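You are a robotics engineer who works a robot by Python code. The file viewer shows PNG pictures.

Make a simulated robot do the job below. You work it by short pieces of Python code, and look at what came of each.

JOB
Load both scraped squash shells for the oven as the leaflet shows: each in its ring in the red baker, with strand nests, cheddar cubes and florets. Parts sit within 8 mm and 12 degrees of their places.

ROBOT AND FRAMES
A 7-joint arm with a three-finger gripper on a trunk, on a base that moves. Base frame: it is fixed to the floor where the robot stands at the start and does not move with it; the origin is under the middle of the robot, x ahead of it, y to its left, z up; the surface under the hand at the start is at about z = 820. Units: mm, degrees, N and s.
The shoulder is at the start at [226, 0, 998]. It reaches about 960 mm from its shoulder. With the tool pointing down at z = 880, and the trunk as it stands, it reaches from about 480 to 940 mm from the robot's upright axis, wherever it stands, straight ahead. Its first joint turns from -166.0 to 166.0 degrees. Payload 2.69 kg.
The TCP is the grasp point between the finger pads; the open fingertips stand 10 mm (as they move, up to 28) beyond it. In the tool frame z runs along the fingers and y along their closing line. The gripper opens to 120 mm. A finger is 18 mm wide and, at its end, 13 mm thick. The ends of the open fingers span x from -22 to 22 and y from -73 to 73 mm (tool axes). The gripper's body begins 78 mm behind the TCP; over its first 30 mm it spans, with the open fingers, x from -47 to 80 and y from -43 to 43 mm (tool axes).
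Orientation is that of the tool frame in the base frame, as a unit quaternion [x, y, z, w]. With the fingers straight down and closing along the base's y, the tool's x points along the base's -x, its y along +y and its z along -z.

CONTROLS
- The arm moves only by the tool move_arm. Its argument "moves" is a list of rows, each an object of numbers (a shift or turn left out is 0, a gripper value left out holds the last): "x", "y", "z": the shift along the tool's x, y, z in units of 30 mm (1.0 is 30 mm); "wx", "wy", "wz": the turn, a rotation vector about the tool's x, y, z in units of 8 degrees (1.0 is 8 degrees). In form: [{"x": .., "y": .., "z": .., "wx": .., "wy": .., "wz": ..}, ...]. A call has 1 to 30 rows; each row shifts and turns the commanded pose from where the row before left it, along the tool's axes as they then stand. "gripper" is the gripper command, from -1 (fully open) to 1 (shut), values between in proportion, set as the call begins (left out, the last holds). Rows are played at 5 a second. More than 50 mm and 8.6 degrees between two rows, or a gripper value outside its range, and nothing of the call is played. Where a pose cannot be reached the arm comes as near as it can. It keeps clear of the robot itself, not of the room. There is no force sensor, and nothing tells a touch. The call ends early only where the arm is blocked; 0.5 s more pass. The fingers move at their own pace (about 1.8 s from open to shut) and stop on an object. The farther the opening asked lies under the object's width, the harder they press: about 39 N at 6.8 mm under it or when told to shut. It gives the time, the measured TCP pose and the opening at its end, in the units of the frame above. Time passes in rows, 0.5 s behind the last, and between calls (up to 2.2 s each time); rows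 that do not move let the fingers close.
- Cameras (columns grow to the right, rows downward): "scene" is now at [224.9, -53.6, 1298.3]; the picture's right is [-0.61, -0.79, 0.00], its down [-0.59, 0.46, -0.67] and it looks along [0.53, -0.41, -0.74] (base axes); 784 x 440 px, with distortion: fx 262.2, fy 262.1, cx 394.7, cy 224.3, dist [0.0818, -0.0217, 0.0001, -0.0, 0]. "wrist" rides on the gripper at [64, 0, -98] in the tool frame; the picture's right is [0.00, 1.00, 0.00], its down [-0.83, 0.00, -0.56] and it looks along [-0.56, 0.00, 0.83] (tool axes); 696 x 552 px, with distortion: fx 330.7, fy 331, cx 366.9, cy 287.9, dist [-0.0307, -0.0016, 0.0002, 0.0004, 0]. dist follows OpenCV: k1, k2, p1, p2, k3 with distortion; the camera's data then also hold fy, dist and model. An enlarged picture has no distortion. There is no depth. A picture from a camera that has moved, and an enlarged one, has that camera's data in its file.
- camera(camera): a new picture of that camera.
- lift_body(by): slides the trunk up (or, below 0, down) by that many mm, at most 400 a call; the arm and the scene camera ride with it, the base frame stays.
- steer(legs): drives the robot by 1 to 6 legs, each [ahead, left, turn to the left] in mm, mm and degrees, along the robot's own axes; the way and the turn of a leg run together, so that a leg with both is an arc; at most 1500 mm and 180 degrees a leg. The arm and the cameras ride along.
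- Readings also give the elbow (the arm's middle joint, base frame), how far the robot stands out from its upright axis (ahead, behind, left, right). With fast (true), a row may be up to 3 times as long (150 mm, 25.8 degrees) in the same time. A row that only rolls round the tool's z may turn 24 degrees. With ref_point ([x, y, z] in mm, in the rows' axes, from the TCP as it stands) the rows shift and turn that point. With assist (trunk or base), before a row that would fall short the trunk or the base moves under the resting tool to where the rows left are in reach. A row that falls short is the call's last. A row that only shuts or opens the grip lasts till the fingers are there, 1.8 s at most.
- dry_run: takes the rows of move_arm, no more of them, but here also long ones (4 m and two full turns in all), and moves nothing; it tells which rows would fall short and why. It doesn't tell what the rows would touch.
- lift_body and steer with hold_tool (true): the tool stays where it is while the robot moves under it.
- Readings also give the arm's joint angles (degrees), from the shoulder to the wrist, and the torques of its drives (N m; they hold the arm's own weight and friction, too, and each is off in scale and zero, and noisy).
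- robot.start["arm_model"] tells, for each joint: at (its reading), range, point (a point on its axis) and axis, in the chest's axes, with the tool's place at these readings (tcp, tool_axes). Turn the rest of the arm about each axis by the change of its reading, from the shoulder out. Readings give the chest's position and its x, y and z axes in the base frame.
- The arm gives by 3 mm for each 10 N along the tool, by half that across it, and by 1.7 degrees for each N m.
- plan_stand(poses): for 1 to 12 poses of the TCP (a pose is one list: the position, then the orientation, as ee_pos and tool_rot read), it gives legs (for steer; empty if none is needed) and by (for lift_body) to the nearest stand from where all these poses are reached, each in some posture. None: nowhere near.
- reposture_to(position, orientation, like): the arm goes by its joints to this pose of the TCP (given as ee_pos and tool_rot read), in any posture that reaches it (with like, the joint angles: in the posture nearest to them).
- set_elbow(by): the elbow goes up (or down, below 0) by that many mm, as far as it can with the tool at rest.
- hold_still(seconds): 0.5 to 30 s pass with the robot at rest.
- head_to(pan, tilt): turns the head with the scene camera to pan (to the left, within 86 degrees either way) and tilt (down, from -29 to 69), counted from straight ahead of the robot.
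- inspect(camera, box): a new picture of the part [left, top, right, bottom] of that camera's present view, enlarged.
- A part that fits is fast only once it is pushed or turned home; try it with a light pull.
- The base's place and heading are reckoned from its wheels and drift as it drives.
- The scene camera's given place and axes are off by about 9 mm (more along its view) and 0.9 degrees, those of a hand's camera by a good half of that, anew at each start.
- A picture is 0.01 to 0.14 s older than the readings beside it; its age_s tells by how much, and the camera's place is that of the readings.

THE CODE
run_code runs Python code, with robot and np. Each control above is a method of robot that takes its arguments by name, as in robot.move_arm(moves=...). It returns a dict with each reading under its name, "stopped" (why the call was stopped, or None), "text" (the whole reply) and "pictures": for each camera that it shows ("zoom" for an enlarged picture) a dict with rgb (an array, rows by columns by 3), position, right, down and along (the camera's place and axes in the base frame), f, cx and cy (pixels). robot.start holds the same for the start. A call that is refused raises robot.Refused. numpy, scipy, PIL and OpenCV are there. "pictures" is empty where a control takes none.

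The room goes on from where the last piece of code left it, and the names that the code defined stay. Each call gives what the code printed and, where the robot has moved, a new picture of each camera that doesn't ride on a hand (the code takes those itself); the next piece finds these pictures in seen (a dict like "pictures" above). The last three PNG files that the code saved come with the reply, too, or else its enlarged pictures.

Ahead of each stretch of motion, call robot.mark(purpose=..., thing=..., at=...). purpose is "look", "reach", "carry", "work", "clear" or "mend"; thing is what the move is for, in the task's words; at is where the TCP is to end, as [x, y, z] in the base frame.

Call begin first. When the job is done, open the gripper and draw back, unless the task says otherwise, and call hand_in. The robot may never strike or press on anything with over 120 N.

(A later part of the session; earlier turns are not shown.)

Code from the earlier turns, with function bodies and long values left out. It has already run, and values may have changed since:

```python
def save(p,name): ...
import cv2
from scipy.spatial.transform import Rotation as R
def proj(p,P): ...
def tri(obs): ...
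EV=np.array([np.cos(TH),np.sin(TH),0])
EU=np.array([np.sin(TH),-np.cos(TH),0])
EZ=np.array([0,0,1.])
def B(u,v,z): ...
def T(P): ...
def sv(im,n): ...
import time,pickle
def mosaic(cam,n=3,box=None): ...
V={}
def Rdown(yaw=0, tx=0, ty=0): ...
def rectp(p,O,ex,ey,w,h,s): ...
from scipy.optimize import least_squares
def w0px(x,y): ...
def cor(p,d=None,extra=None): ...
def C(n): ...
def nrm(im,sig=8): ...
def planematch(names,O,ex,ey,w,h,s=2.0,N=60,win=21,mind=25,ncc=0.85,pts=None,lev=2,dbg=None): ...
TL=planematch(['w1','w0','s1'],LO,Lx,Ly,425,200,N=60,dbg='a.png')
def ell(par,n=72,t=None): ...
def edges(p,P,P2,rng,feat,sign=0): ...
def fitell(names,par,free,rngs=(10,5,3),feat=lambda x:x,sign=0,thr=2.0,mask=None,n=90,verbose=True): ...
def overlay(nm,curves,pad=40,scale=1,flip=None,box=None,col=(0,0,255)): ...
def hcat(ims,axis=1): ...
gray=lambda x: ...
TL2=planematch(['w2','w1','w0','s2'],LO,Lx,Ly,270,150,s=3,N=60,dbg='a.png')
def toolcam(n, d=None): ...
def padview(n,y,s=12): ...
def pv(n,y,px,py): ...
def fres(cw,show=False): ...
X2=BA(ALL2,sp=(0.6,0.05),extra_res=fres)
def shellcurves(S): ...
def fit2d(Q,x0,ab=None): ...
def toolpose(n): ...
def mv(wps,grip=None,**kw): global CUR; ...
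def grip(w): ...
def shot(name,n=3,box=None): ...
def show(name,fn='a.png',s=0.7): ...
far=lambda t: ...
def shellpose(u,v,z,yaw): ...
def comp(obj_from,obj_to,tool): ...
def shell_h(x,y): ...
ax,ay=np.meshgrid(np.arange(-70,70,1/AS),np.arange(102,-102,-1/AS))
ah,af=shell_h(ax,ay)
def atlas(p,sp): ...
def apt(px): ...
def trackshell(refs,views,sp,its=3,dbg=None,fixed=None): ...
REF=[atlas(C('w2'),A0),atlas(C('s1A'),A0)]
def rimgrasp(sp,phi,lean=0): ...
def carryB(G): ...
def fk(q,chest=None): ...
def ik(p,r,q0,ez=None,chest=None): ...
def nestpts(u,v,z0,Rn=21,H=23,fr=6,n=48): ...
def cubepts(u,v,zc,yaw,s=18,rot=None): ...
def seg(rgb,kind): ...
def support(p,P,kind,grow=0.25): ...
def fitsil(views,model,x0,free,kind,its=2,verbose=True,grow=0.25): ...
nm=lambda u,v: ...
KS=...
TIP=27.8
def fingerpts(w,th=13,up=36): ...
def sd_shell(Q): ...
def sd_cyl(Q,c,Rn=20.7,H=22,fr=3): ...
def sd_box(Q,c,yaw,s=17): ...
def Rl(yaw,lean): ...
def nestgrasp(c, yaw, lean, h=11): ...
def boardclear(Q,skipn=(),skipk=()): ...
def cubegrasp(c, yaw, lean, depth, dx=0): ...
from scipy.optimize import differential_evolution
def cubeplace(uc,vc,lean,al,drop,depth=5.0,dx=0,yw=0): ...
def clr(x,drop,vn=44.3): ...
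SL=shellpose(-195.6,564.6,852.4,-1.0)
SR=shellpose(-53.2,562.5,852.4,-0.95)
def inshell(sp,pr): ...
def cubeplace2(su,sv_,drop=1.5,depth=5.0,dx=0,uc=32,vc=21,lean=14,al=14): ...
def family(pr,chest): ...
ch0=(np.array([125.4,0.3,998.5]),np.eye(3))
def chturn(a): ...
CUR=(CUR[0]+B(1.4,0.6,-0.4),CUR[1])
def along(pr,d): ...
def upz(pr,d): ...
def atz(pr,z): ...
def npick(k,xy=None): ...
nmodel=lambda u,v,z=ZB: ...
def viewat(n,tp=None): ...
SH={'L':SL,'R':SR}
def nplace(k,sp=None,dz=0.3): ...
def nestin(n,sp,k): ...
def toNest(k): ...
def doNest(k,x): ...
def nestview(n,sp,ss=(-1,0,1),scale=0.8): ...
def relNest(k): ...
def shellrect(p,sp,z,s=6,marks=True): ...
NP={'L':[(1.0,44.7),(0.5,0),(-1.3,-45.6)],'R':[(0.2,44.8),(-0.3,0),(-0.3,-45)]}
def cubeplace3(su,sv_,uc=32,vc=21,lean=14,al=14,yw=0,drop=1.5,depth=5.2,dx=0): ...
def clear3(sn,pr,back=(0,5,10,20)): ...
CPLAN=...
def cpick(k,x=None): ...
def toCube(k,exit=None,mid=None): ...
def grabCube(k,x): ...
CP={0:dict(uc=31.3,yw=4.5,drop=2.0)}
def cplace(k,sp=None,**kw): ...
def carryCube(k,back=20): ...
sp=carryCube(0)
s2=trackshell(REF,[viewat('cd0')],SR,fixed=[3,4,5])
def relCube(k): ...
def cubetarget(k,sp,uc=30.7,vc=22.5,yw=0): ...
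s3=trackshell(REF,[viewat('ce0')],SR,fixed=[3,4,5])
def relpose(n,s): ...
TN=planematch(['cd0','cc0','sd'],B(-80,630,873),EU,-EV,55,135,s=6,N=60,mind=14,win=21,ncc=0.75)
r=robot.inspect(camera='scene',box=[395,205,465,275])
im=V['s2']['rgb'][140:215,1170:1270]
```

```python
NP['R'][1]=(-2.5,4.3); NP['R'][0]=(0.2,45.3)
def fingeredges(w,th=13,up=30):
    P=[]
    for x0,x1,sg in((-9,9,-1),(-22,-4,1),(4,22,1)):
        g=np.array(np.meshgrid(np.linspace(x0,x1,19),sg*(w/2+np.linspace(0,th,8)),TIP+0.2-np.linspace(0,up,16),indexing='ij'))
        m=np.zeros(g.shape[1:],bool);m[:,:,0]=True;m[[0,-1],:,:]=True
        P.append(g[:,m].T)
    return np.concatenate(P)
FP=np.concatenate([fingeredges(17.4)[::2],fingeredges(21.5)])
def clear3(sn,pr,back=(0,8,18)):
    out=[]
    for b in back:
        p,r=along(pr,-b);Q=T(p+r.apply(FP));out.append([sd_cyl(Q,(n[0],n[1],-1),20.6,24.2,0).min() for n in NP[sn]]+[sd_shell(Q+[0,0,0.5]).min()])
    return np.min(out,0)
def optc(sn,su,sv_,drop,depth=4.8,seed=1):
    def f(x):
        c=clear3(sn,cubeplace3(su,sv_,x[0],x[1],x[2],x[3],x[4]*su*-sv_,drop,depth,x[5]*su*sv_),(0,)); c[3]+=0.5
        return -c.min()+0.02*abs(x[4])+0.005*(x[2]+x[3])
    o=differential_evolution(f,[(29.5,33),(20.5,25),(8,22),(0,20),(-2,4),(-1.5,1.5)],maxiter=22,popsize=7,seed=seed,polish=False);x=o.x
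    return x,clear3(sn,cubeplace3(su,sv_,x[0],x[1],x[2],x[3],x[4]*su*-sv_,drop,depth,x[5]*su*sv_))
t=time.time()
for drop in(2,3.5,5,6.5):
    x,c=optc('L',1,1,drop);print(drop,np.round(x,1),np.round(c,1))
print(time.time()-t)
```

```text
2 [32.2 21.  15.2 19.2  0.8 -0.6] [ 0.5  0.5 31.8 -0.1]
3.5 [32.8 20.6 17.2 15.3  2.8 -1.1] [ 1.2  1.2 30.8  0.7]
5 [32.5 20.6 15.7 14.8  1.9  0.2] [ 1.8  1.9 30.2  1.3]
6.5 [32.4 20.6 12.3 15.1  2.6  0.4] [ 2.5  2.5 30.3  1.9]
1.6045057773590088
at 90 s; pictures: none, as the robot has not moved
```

```python
DEPTH=4.8
for k in range(1,8):
    i,dy,sn,su,sv_=CPLAN[k]
    x,c=optc(sn,su,sv_,5.0); 
    CP[k]=dict(uc=x[0],vc=x[1],lean=x[2],al=x[3],yw=x[4]*su*-sv_,drop=5.0,depth=4.8,dx=x[5]*su*sv_)
    pr=cubeplace3(su,sv_,**CP[k])
    cc=[np.hypot(max(abs(su*x[0]-n[0])-8.7,0),max(abs(sv_*x[1]-n[1])-8.7,0))-20.6 for n in NP[sn]]
    print(k,sn,su,sv_,np.round(x,1),np.round(c,1),'cube-nest',np.round(min(cc),1),family(inshell(SH[sn],pr),ch0))
```

```text
1 L 1 1 [32.5 20.6 15.7 14.8  1.9  0.2] [ 1.8  1.9 30.2  1.3] cube-nest 5.6 1110:(107,110,36) 1140:(113,105,39) 1165:(117,101,41)
2 L -1 1 [32.4 20.8 15.  16.6  1.5 -1. ] [ 2.5  2.5 30.5  2.1] cube-nest 6.5 1040:(95,105,49) 1080:(102,99,53) 1110:(107,95,56) 1140:(113,90,60) 1165:(118,87,63)
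3 R -1 1 [32.8 21.2 20.3 15.2  1.  -1.1] [ 1.6  1.6 30.7  1.2] cube-nest 2.5 1040:(95,93,34) 1080:(102,87,38) 1110:(107,83,41) 1140:(113,79,45) 1165:(118,76,49)
4 R 1 1 [32.9 20.6 17.7 13.4  3.2 -1.4] [ 2.   2.  29.5  1.9] cube-nest 7.2 1110:(107,110,23) 1140:(113,105,25) 1165:(118,101,28)
5 L -1 -1 [32.4 21.  14.3 14.6  2.9  0.1] [29.6  1.8  1.8  1.3] cube-nest 6.5 1040:(94,80,-124) 1080:(101,74,-122) 1110:(106,69,-119) 1140:(112,64,-116) 1165:(116,60,-114)
6 R -1 -1 [32.9 20.6 11.8 16.8  1.4 -0.5] [29.9  2.2  2.3  1.9] cube-nest 6.5 1040:(94,83,-157) 1080:(101,76,-156) 1110:(106,71,-155) 1140:(111,65,-153) 1165:(116,61,-151)
7 L 1 -1 [32.4 21.2 18.7 14.4  2.  -1.3] [29.7  2.5  2.5  2. ] cube-nest 5.7 1080:(101,109,-169) 1110:(106,103,-168) 1140:(111,98,-168) 1165:(116,93,-167)
at 90 s; pictures: none, as the robot has not moved
```

```python
CP[7].update(yw=0.8,lean=17.5,uc=32.6); print(np.round(clear3('L',cubeplace3(1,-1,**CP[7])),1),family(inshell(SL,cubeplace3(1,-1,**CP[7])),ch0))
def cpick(k,x=None):
    i,dy,sn,su,sv_=CPLAN[k]; x=KS[i] if x is None else x
    return cubegrasp(x[:3],x[3]+dy,CP[k]['lean']*su*sv_,DEPTH,CP[k]['dx'])
x=toCube(1,mid=[(B(85,527,945),Rdown(0),60)])
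x2=grabCube(1,x)
sp=carryCube(1)
pr=cubeplace3(*CPLAN[1][3:],**CP[1])
show('cc1','c.png',0.7)
```

```text
[29.2  2.3  2.3  2.3] 1040:(94,114,-167) 1080:(101,107,-167) 1110:(106,102,-166) 1140:(111,96,-166) 1165:(116,92,-165)
t 94.9 uvz [177.7 534.2 896.3] grip 21.3 stopped None err [0.3 1.3 0.8] rot err [-0.08, -0.25, -0.17]
  joints [35.9, 114.8, 93.7, 96.5, 67.0, 99.8, 5.0] elbow [-117.4  507.5 1144.2] torq [-0.92, 17.24, -7.23, -4.01, 0.03, 0.41, 0.07]
[159.7, 533.7, 836.0, -7.7, 16.5] views 1 med [0.1]
expected [163.  534.7 836.   -7.1  16.5]
t 96.2 uvz [168.1 533.  867.6] grip 27.3 stopped None err [2.  0.1 1. ] rot err [0.0, -0.06, -0.23]
  joints [34.3, 113.0, 95.2, 99.8, 69.2, 97.2, 4.4] elbow [-127.3  509.9 1133.4] torq [-0.86, 17.03, -7.26, -4.26, -0.01, 0.5, 0.05]
t 97.0 uvz [168.1 533.  867.6] grip 17.3 stopped None err [2.  0.1 1. ] rot err [0.0, -0.06, -0.23]
  joints [34.3, 113.0, 95.2, 99.8, 69.2, 97.2, 4.4] elbow [-127.3  509.9 1133.4] torq [-0.83, 16.99, -7.0, -4.02, 0.01, 0.49, 0.02]
[159.7, 533.8, 836.0, -7.5, 16.5] views 1 med [0.07]
[159.7, 533.8, 836.0, -7.5, 16.5] views 1 med [0.06]
in hand [ 2.1 -0.1 31.2] [ 2.1 -0.1 31.2] nominal [ 2.1 -0.  31.2]
t 99.9 uvz [-151.   597.9  916.6] grip 17.3 stopped None err [-0.8 -1.3  1.6] rot err [0.33, -0.06, -0.14]
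  joints [-9.9, 110.6, 85.2, 104.3, 66.7, 110.6, 37.6] elbow [-364.7  428.  1124.9] torq [-1.14, 15.5, -6.83, -4.05, -0.03, 0.62, 0.04]
shell [-196.   563.9  853.4] rot(u,v,z) [-0.0, -0.0, -1.0] n [38] med 0.34
at 100 s; pictures: scene, c.png
```

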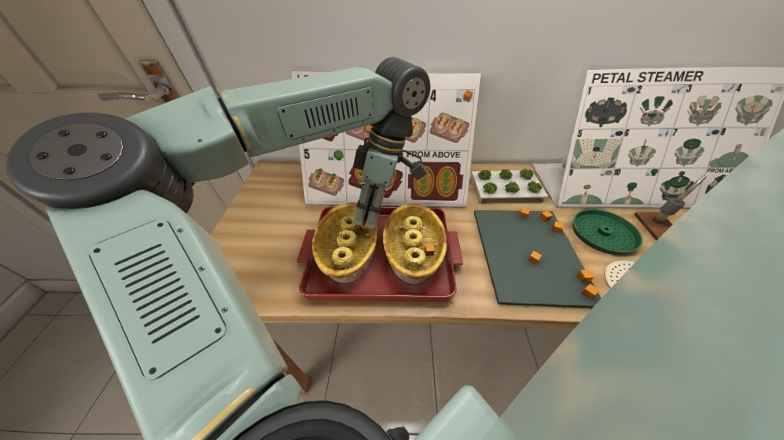

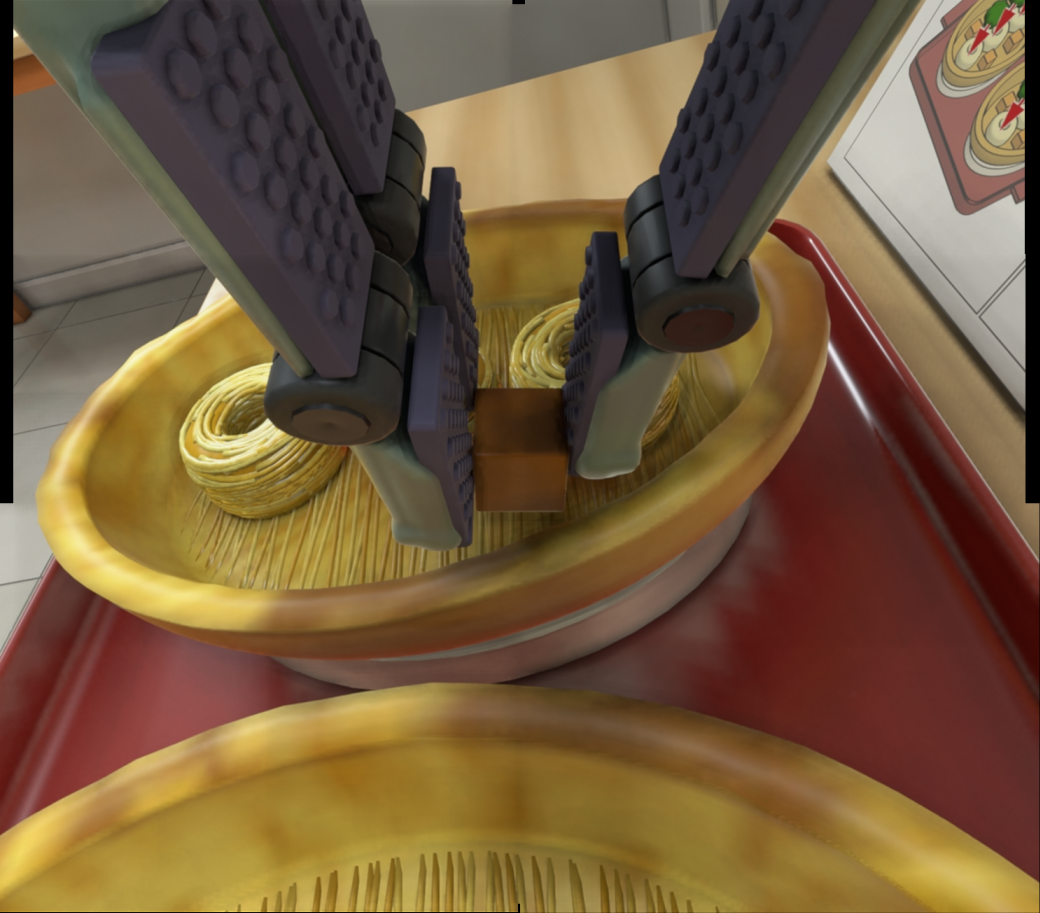

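```python
XL2=np.array([tri([(C(n),uv) for n,uv in t.items()])[0] for t in TL+TL2]); c=XL2.mean(0); nn=np.linalg.svd(XL2-c)[2][2]; nn*=np.sign(nn[2])
Lx=np.cross(EZ,nn);Lx/=np.linalg.norm(Lx); Lx*=np.sign(Lx@EU); Ly=np.cross(nn,Lx); Ly*=-np.sign(Ly[2])
LO=X2[1]-nn*((X2[1]-c)@nn)-Ly*200; LS=3.0
LREF=rectp(C('s2'),LO,Lx,Ly,425,200,LS)[0]; LG=nrm(LREF)
LP=cv2.goodFeaturesToTrack(cv2.cvtColor(LREF,cv2.COLOR_RGB2GRAY),200,0.02,14,blockSize=9)
nestmask=np.ones(af.shape,bool)
for vv in(-45,0,45): nestmask&=np.hypot(ax,ay-vv)>22
RG=[nrm(r_) for r_ in REF]; RP=[cv2.goodFeaturesToTrack(g_,300,0.01,10,mask=((af<1.24)&nestmask).astype(np.uint8),blockSize=9) for g_ in RG]
def lk(g0,g,p0,win,ncc,lev=2):
    p1,st,_=cv2.calcOpticalFlowPyrLK(g0,g,p0,None,winSize=(win,win),maxLevel=lev);A_=[];B_=[]
    for a,b,s in zip(p0[:,0],p1[:,0],st[:,0]):
        if s and np.linalg.norm(a-b)<25 and 0<b[0]<g.shape[1] and 0<b[1]<g.shape[0]:
            A=cv2.getRectSubPix(g0,(win,win),tuple(map(float,a))).astype(float);Bq=cv2.getRectSubPix(g,(win,win),tuple(map(float,b))).astype(float)
            if Bq.std()>1 and np.corrcoef(A.ravel(),Bq.ravel())[0,1]>ncc: A_.append(a);B_.append(b)
    return np.array(A_).reshape(-1,2),np.array(B_).reshape(-1,2)
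def locate(n,verbose=True):
    t0=toolpose(n); tp=t0
    for it in range(2):
        p=viewat(n,tp);PP=[];UV=[];cnt=[]
        for sp in(SL,SR):
            g=nrm(atlas(p,sp));k=0
            for g0,p0 in zip(RG,RP):
                a,b=lk(g0,g,p0,31,0.65,2 if it==0 else 1)
                if len(a): PP.append(sp[0]+sp[1].apply(apt(a)));UV.append(proj(p,sp[0]+sp[1].apply(apt(b))));k+=len(a)
            cnt.append(k)
        g=nrm(rectp(p,LO,Lx,Ly,425,200,LS)[0]);a,b=lk(LG,g,LP,25,0.8);cnt.append(len(a))
        if len(a): PP.append(LO+a[:,:1]/LS*Lx+a[:,1:]/LS*Ly);UV.append(proj(p,LO+b[:,:1]/LS*Lx+b[:,1:]/LS*Ly))
        PP=np.concatenate(PP);UV=np.concatenate(UV);dist=np.linalg.norm(PP-p['position'],axis=1)[:,None]
        mk=lambda x:(t0[0]+x[:3],t0[1]*R.from_rotvec(np.radians(x[3:])))
        def res(x):
            e=((proj(viewat(n,mk(x)),PP)-UV)/p['f']*dist).ravel()/0.5
            return np.r_[np.sign(e)*np.sqrt(np.log1p(e*e)),x[:3]/1.0,x[3:]/0.06]
        o=least_squares(res,np.zeros(6));tp=mk(o.x)
    sd=np.sqrt(np.diag(np.linalg.inv(o.jac.T@o.jac)))
    if verbose: print('locate',n,cnt,'tool-cmd',T(tp[0]-V[n]['cmd'][0]),'cam reading-cmd',T(t0[0]-V[n]['cmd'][0]),'rot',np.round(np.degrees((V[n]['cmd'][1].inv()*tp[1]).as_rotvec()),2).tolist(),'sd',np.round(sd[:3],2).tolist(),'med %.2f'%np.median(np.abs(o.fun)*0.5))
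    return tp
shot('cc1',3); tp=locate('cc1')
for n in('cc0','cd0','nd5','nd2'): locate(n)
```

```text
locate cc1 [61, 67, 42] tool-cmd [ 0.5  1.4 -0.6] cam reading-cmd [-0.6 -0.7  0.7] rot [0.24, -0.16, -0.21] sd [0.07, 0.08, 0.11] med 0.30
locate cc0 [0, 168, 1] tool-cmd [0.2 0.4 0.1] cam reading-cmd [ 1.9  0.1 -0.6] rot [0.13, 0.14, -0.31] sd [0.09, 0.09, 0.15] med 0.21
locate cd0 [0, 125, 1] tool-cmd [0.6 0.3 1.5] cam reading-cmd [ 1.8 -0.8  1.1] rot [-0.07, 0.2, -0.16] sd [0.08, 0.08, 0.15] med 0.19
locate nd5 [3, 100, 0] tool-cmd [-0.3  0.8  0.1] cam reading-cmd [-0.7  0.2  1.5] rot [-0.2, 0.06, -0.1] sd [0.07, 0.07, 0.14] med 0.20
locate nd2 [95, 7, 0] tool-cmd [ 1.1 -0.1  0.1] cam reading-cmd [0.9 0.  0.3] rot [-0.07, -0.07, -0.03] sd [0.07, 0.07, 0.14] med 0.21
at 100 s; pictures: 583_zoom.png, 584_zoom.png, 585_zoom.png
```

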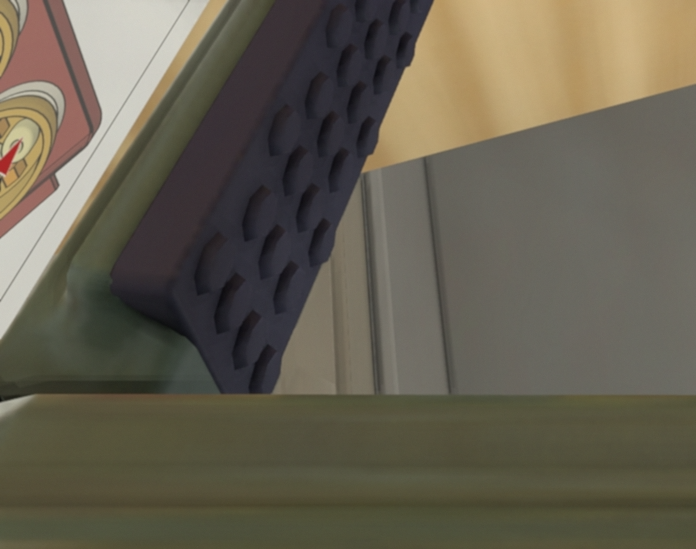

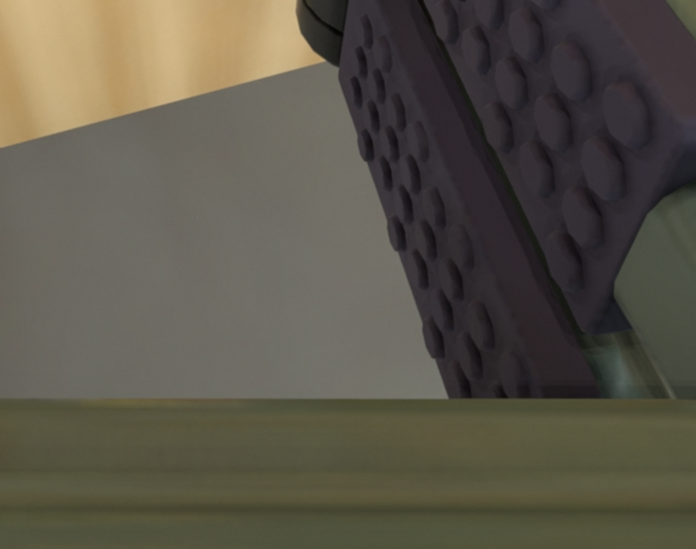

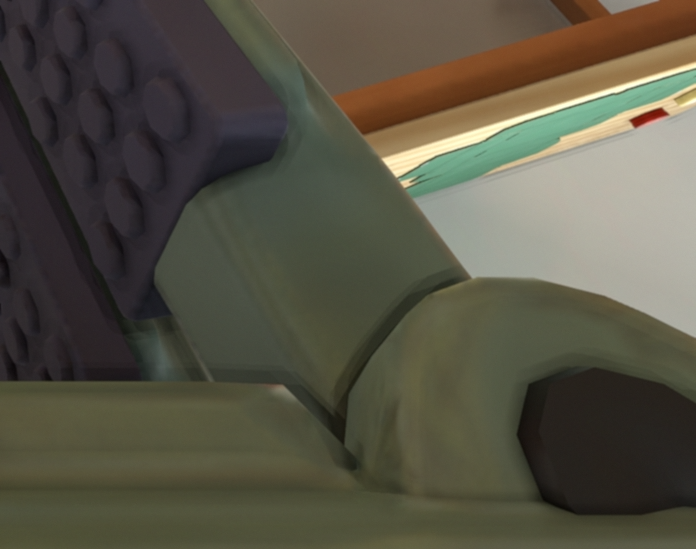

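```python
def lowerCube(k,tp):
    sn=CPLAN[k][2]; pl=cplace(k); d=tp[0]-CUR[0]
    mv([(pl[0]-d,pl[1])],vmax=8)
    shot('cd%d'%k,3,[60,20,660,470]); tp=locate('cd%d'%k); sp=SH[sn]
    c=clear3(sn,(sp[1].inv().apply(tp[0]-sp[0]),sp[1].inv()*tp[1]),(0,)); print('clear',np.round(c,1))
    return c
def afterCube(k):
    sn=CPLAN[k][2]; shot('ce%d'%k,3,[60,20,660,470]); tp=locate('ce%d'%k)
    return hcat([overlay(viewat('ce%d'%k,tp),[cubepts(*cubetarget(k,SH[sn]))],scale=1.6,pad=200),shellrect(viewat('ce%d'%k,tp),SH[sn],18,4)])
c=lowerCube(1,tp); assert c.min()>0.3
relCube(1); sv(afterCube(1),'c.png')
```

```text
t 101.0 uvz [-154.3  594.2  899.7] grip 17.3 stopped None err [2.1 0.9 2.7] rot err [-0.23, 0.05, 0.01]
  joints [-11.0, 109.3, 86.3, 106.1, 67.7, 109.4, 37.3] elbow [-375.   423.9 1118. ] torq [-1.68, 15.24, -6.34, -3.5, 0.11, 0.84, 0.03]
locate cd1 [4, 10, 29] tool-cmd [0.7 2.4 0.1] cam reading-cmd [-0.4  0.   1.8] rot [-0.1, 0.13, -0.06] sd [0.13, 0.11, 0.15] med 0.09
clear [ 2.1  2.8 31.3  0.9]
t 102.3 uvz [-156.5  592.8  898.5] grip 21.3 stopped None err [-0.1 -0.4  1.5] rot err [-0.23, 0.05, 0.01]
  joints [-11.1, 109.3, 86.4, 106.2, 67.8, 109.4, 37.3] elbow [-373.5  422.2 1117.7] torq [0.3, 15.53, -6.83, -3.63, -0.03, 0.36, 0.0]
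locate ce1 [6, 4, 29] tool-cmd [ 0.2  1.6 -0.6] cam reading-cmd [-0.2 -0.5  1. ] rot [-0.12, -0.02, -0.03] sd [0.19, 0.15, 0.19] med 0.07
at 103 s; pictures: scene, c.png
```

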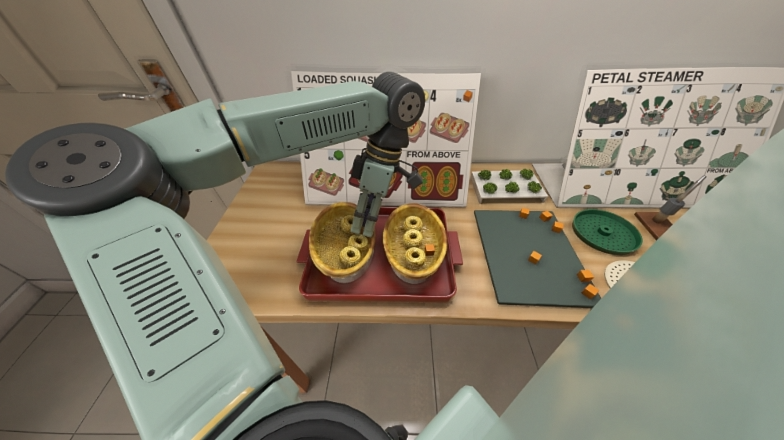

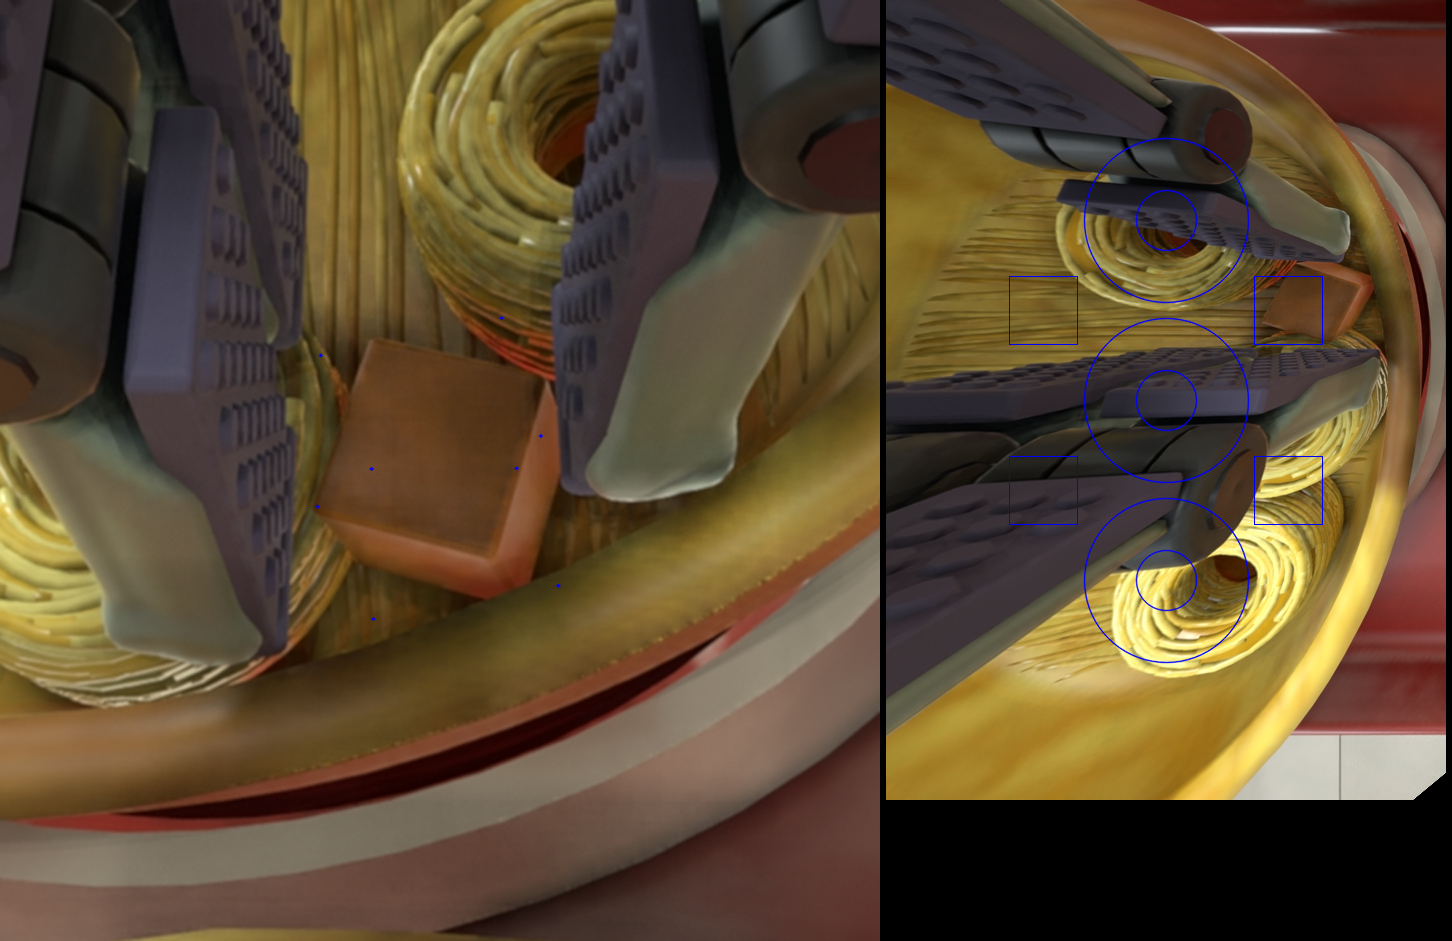

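```python
V['se']=mosaic('scene',6,[295,180,460,300]); V['se']['extra']=V['s1']['extra']
sv(cv2.resize(V['se']['rgb'],None,fx=1.5,fy=1.5,interpolation=cv2.INTER_CUBIC),'se.png')
show('cd1','cd1.png',0.7); show('ce1','ce1.png',0.7)
```

```text
at 103 s; pictures: se.png, cd1.png, ce1.png
```

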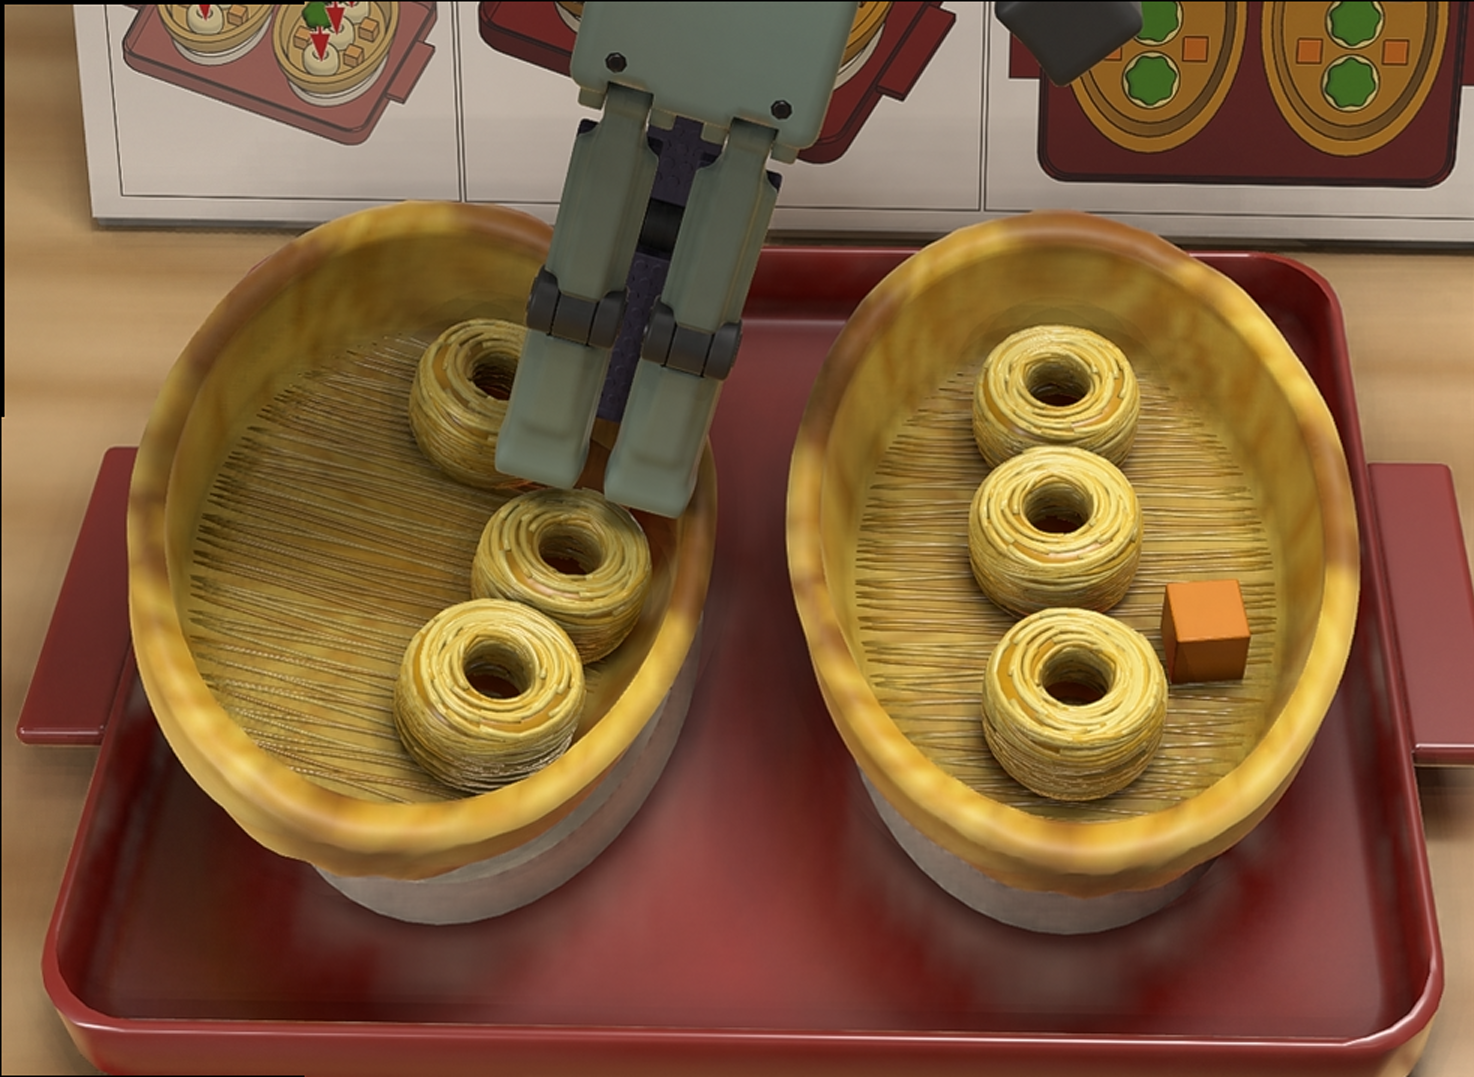

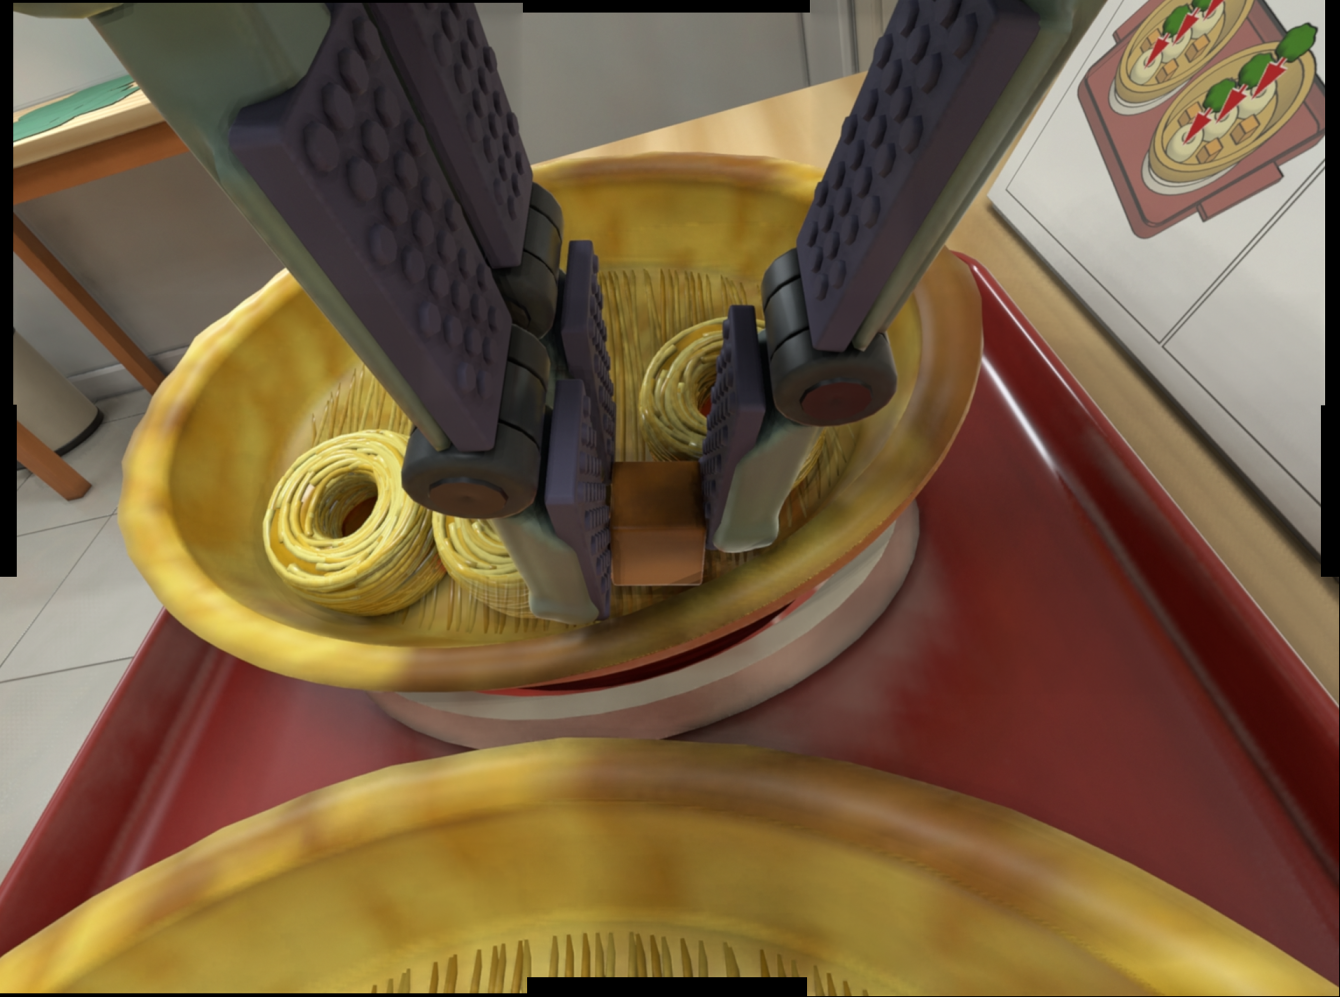

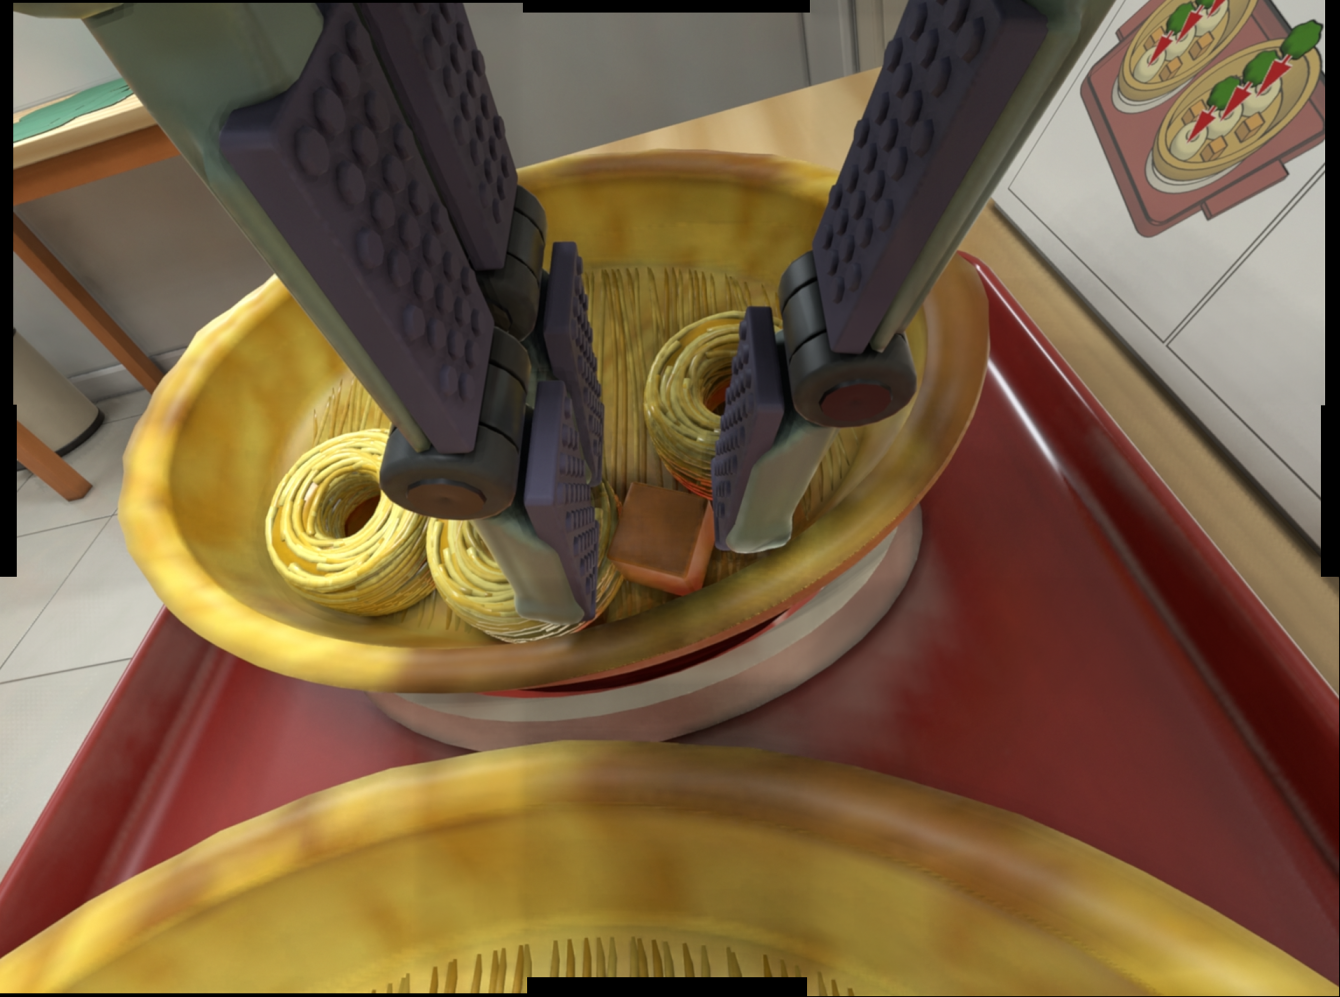

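```python
p=C('se')
pts=np.array([(128,540),(140,440),(190,340),(250,268),(330,212),(420,199),(500,210),(545,228),(716,530),(700,610),(670,680),(145,640),(185,730)],float)/1.5
def rimres(x):
    sp=(B(*x[:3]),R.from_rotvec(B(*np.radians(x[3:]))));t=np.linspace(0,2*np.pi,720)
    q=proj(p,sp[0]+sp[1].apply(66*np.cos(t)[:,None]*EU+97.5*np.sin(t)[:,None]*EV+25*EZ))
    return np.r_[np.linalg.norm(q[None]-pts[:,None],axis=2).min(1),(x[2]-856)*0.3]
best=[]
for tilt in(10,18,25):
    o=least_squares(rimres,[-208,562,856,0,tilt,-1]); print(np.round(o.x,1),o.cost)
x=o.x; st=(B(*x[:3]),R.from_rotvec(B(*np.radians(x[3:]))))
st=trackshell(REF,[C('se')],st,its=4,dbg='at.png')
tp1=locate('cd1');tp2=locate('ce1')
st2=trackshell(REF,[C('se'),viewat('ce1',tp2)],st); st1=trackshell(REF,[viewat('cd1',tp1)],st2)
```

```text
[-206.6  565.9  855.1   -0.    14.4    1.6] 19.97067625388536
[-207.5  565.2  855.9   -0.3   18.2   -0.8] 20.3840133104944
[-207.8  563.6  858.6   -1.3   22.2   -4. ] 20.302643045582816
shell [-197.8  541.7  884.7] rot(u,v,z) [-2.66, 27.28, -2.35] n [41] med 0.62
locate cd1 [4, 10, 29] tool-cmd [0.7 2.4 0.1] cam reading-cmd [-0.4  0.   1.8] rot [-0.1, 0.13, -0.06] sd [0.13, 0.11, 0.15] med 0.09
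locate ce1 [6, 4, 29] tool-cmd [ 0.2  1.6 -0.6] cam reading-cmd [-0.2 -0.5  1. ] rot [-0.12, -0.02, -0.03] sd [0.19, 0.15, 0.19] med 0.07
shell [-198.6  541.9  882.7] rot(u,v,z) [-3.6, 28.08, -2.88] n [37, 4] med 0.62
shell [-181.4  541.2  885.7] rot(u,v,z) [3.94, 34.74, -9.54] n [15] med 1.39
at 103 s; pictures: at.png
```

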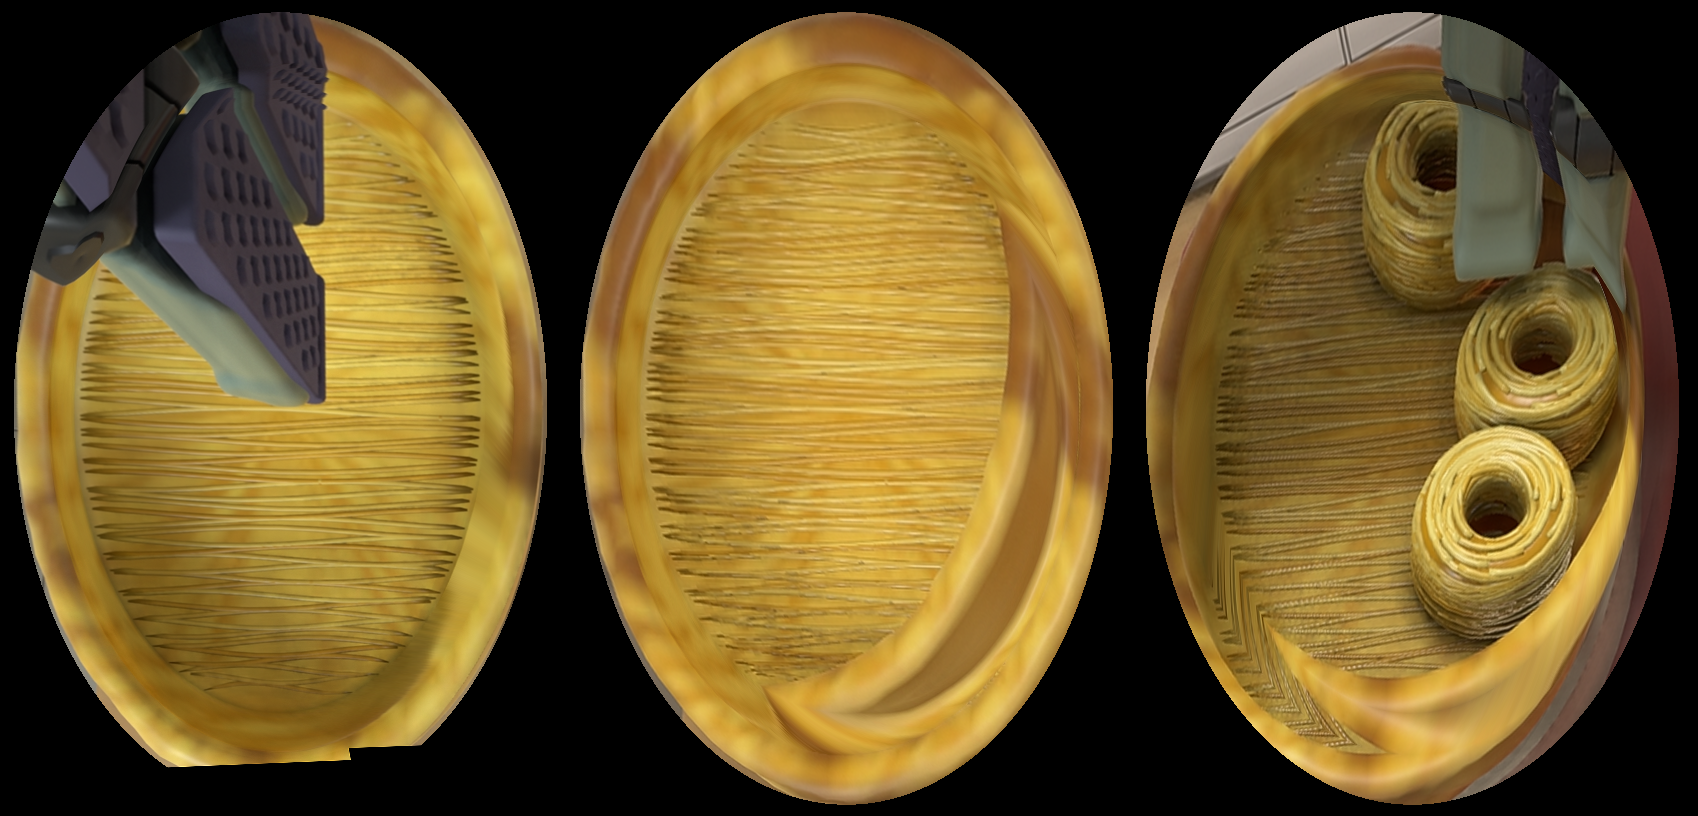

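```python
Hh,Ww=V['ce1']['rgb'].shape[:2]
wp=np.array([(600,148),(700,153),(800,168),(270,280),(200,332),(150,397),(120,500),(142,582),(220,650),(330,685),(450,693),(960,440),(988,330)],float)/0.7; wp=np.c_[Ww-1-wp[:,0],Hh-1-wp[:,1]]
pw=viewat('ce1',tp2)
t_=np.linspace(0,2*np.pi,720)
def rimres(x):
    sp=(B(*x[:3]),R.from_rotvec(B(*np.radians(x[3:]))));P=sp[0]+sp[1].apply(65*np.cos(t_)[:,None]*EU+96.5*np.sin(t_)[:,None]*EV+25.5*EZ)
    a=np.linalg.norm(proj(p,P)[None]-pts[:,None],axis=2).min(1)/p['f']*560
    b=np.linalg.norm(proj(pw,P)[None]-wp[:,None],axis=2).min(1)/pw['f']*170
    return np.r_[a,b]
o=least_squares(rimres,[-207,565,856,0,18,-1],diff_step=None,x_scale=1.0); print(np.round(o.x,1),np.round(o.fun,1))
x=o.x; st=(B(*x[:3]),R.from_rotvec(B(*np.radians(x[3:]))))
sv(hcat([REF[0],atlas(p,st),atlas(pw,st)]),'at.png')
st2=trackshell(REF,[p,pw],st,its=2)
```

```text
[-206.1  561.7  861.    -1.8   18.9   -2.8] [0.5 0.8 0.3 0.5 2.1 0.4 0.3 0.7 0.8 0.4 0.3 0.3 1.3 1.5 0.8 1.4 0.8 0.6 0.3 0.2 0.4 0.4 0.4 0.4 0.7 0.6]
shell [-207.   561.4  858.6] rot(u,v,z) [-1.67, 18.63, -2.78] n [146, 36] med 0.16
at 103 s; pictures: at.png
```

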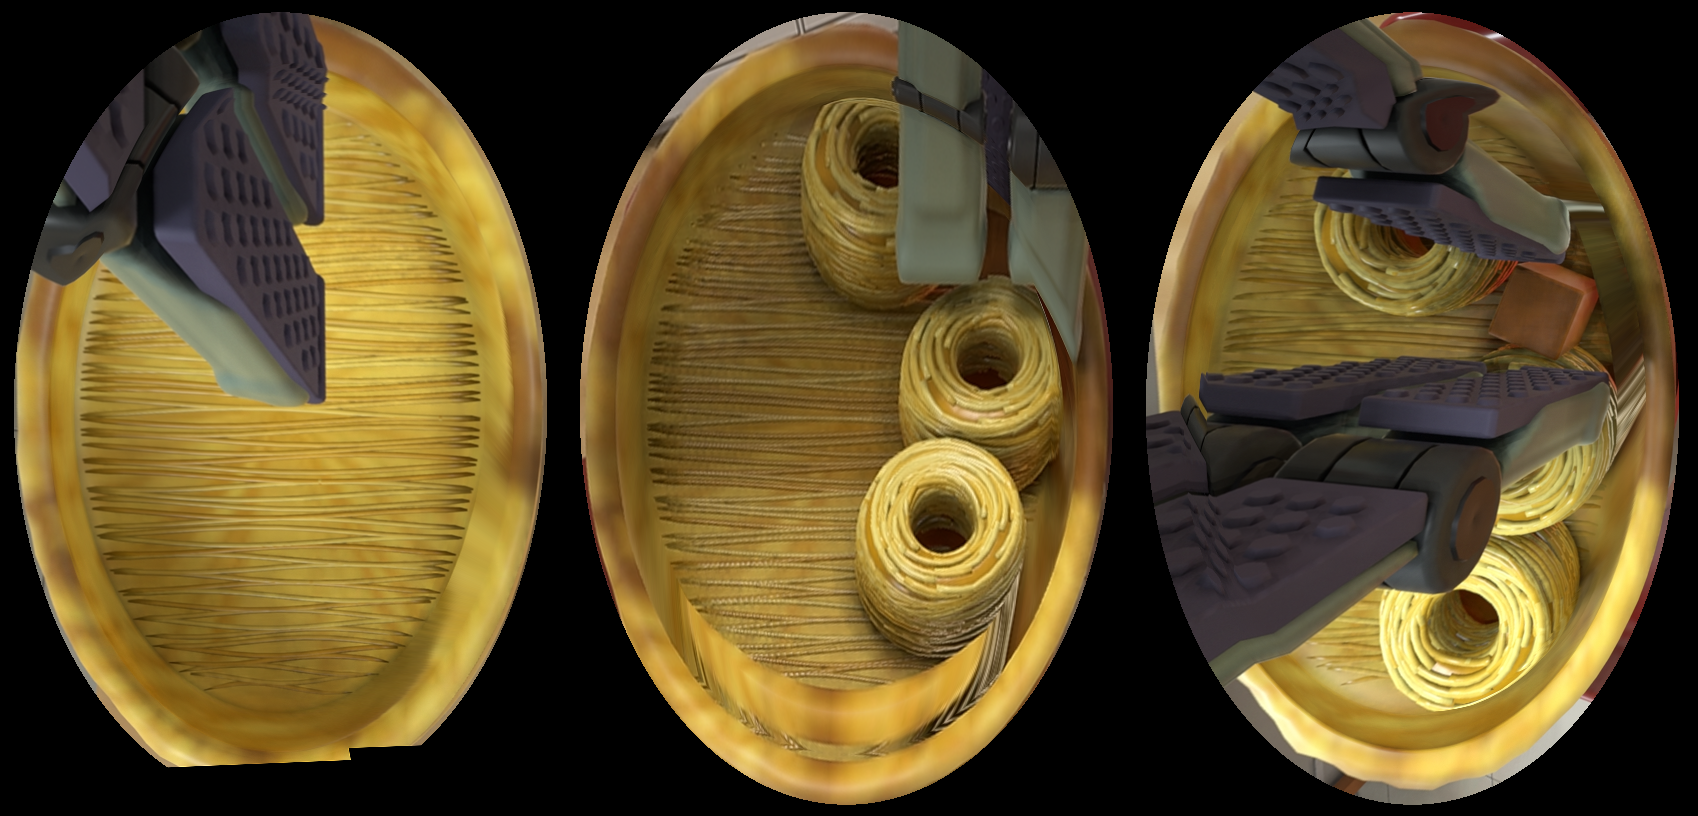

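```python
tp0=locate('cc1'); st1=trackshell(REF,[viewat('cd1',tp1)],st2,its=2)
corn=np.array([[x,sg*(8.65+t),28] for xs,sg in(((-9,9),-1),((-22,-4,4,22),1)) for x in xs for t in(0,13)])
def inS(tp,sp,Pt): return T(sp[1].inv().apply(tp[0]+tp[1].apply(Pt)-sp[0]))
A_=inS(tp0,SL,corn);B_=inS(tp1,st1,corn);C_=inS(tp1,SL,corn)
for c,a,b,d in zip(corn,A_,B_,C_): print(c,'start',a,'f %.3f'%np.hypot(a[0]/51.3,a[1]/76.2),'end',b,'f %.3f'%np.hypot(b[0]/51.3,b[1]/76.2),'planned',d,'f %.3f'%np.hypot(d[0]/51.3,d[1]/76.2))
print('cube0 run'); t0_=locate('cc0');t1_=locate('cd0')
for c,a,b in zip(corn,inS(t0_,SR,corn),inS(t1_,SR,corn)): print(c,a,'f %.3f'%np.hypot(a[0]/51.3,a[1]/76.2),b,'f %.3f'%np.hypot(b[0]/51.3,b[1]/76.2))
print('nests')
for n,sp in(('n0e',SL),('nd1',SL),('nd3',SR),('nd4',SR)):
    V[n].setdefault('extra',np.zeros(6)); t=locate(n,False); cc=corn.copy();cc[:,1]+=np.sign(cc[:,1])*(22.5-8.65);Q=inS(t,sp,cc);f=np.hypot(Q[:,0]/51.3,Q[:,1]/76.2);j=np.argsort(-f)[:2];print(n,Q[j],np.round(f[j],3).tolist())
```

```text
locate cc1 [61, 67, 42] tool-cmd [ 0.5  1.4 -0.6] cam reading-cmd [-0.6 -0.7  0.7] rot [0.24, -0.16, -0.21] sd [0.07, 0.08, 0.11] med 0.30
shell [-207.7  561.1  857.9] rot(u,v,z) [-2.41, 19.56, -2.27] n [36] med 0.27
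[-9.  -8.7 28. ] start [29.  39.5 36.1] f 0.767 end [27.8 37.8 25.9] f 0.735 planned [23.3 34.2 18.8] f 0.639
[ -9.  -21.6  28. ] start [29.4 52.1 32.9] f 0.892 end [28.9 50.5 23.3] f 0.870 planned [23.7 46.8 15.4] f 0.769
[ 9.  -8.7 28. ] start [46.3 37.7 31.4] f 1.029 end [45.7 36.5 27.2] f 1.011 planned [40.6 32.4 14.1] f 0.899
[  9.  -21.6  28. ] start [46.7 50.3 28.1] f 1.124 end [46.8 49.2 24.7] f 1.118 planned [41.  45.  10.7] f 0.994
[-22.    8.7  28. ] start [16.  24.  43.9] f 0.444 end [13.4 21.8 28.2] f 0.387 planned [10.3 18.8 26.6] f 0.318
[-22.   21.6  28. ] start [15.7 11.4 47.2] f 0.340 end [12.3  9.1 30.8] f 0.268 planned [ 9.9  6.2 29.9] f 0.210
[-4.   8.7 28. ] start [33.3 22.3 39.1] f 0.712 end [31.3 20.5 29.6] f 0.667 planned [27.6 17.  21.9] f 0.583
[-4.  21.6 28. ] start [32.9  9.7 42.4] f 0.654 end [30.2  7.8 32.1] f 0.597 planned [27.2  4.5 25.3] f 0.534
[ 4.   8.7 28. ] start [41.  21.5 37. ] f 0.847 end [39.3 19.9 30.2] f 0.809 planned [35.3 16.2 19.8] f 0.721
[ 4.  21.6 28. ] start [40.6  8.9 40.3] f 0.800 end [38.1  7.2 32.7] f 0.750 planned [34.9  3.7 23.2] f 0.682
[22.   8.7 28. ] start [58.2 19.7 32.3] f 1.165 end [57.2 18.6 31.5] f 1.141 planned [52.6 14.4 15.2] f 1.043
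[22.  21.6 28. ] start [57.9  7.2 35.5] f 1.132 end [56.   5.9 34. ] f 1.095 planned [52.2  1.9 18.5] f 1.018
cube0 run
locate cc0 [0, 168, 1] tool-cmd [0.2 0.4 0.1] cam reading-cmd [ 1.9  0.1 -0.6] rot [0.13, 0.14, -0.31] sd [0.09, 0.09, 0.15] med 0.21
locate cd0 [0, 125, 1] tool-cmd [0.6 0.3 1.5] cam reading-cmd [ 1.8 -0.8  1.1] rot [-0.07, 0.2, -0.16] sd [0.08, 0.08, 0.15] med 0.19
[-9.  -8.7 28. ] [ 44.9 -35.2  29.2] f 0.990 [ 40.  -31.3  11.7] f 0.881
[ -9.  -21.6  28. ] [ 46.  -47.8  26.1] f 1.094 [ 40.9 -43.9   8.6] f 0.984
[ 9.  -8.7 28. ] [ 27.6 -37.8  33.5] f 0.731 [ 22.7 -33.7  16. ] f 0.625
[  9.  -21.6  28. ] [ 28.7 -50.3  30.3] f 0.865 [ 23.6 -46.3  12.8] f 0.762
[-22.    8.7  28. ] [ 56.  -16.7  30.3] f 1.113 [ 51.3 -12.9  12.9] f 1.013
[-22.   21.6  28. ] [54.9 -4.1 33.4] f 1.072 [50.3 -0.3 16. ] f 0.981
[-4.   8.7 28. ] [ 38.7 -19.2  34.6] f 0.795 [ 33.9 -15.2  17.1] f 0.691
[-4.  21.6 28. ] [37.6 -6.6 37.7] f 0.738 [33.  -2.7 20.3] f 0.644
[ 4.   8.7 28. ] [ 31.  -20.3  36.4] f 0.660 [ 26.2 -16.3  19. ] f 0.554
[ 4.  21.6 28. ] [29.9 -7.8 39.6] f 0.592 [25.3 -3.7 22.2] f 0.495
[22.   8.7 28. ] [ 13.7 -22.9  40.7] f 0.401 [  8.9 -18.7  23.3] f 0.300
[22.  21.6 28. ] [ 12.6 -10.3  43.8] f 0.280 [ 8.  -6.1 26.5] f 0.175
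nests
n0e [[ 29.2  67.7  13.9]
 [-40.9  50.9  16.5]] [1.055, 1.04]
nd1 [[-41.8 -51.6  15.2]
 [ 28.4 -68.2  12.9]] [1.059, 1.052]
nd3 [[-41.6  50.7  15.2]
 [ 28.7  67.2  12.8]] [1.049, 1.044]
nd4 [[-41.7 -50.   15. ]
 [ 28.5 -66.6  12.5]] [1.044, 1.035]
at 103 s; pictures: none, as the robot has not moved
```

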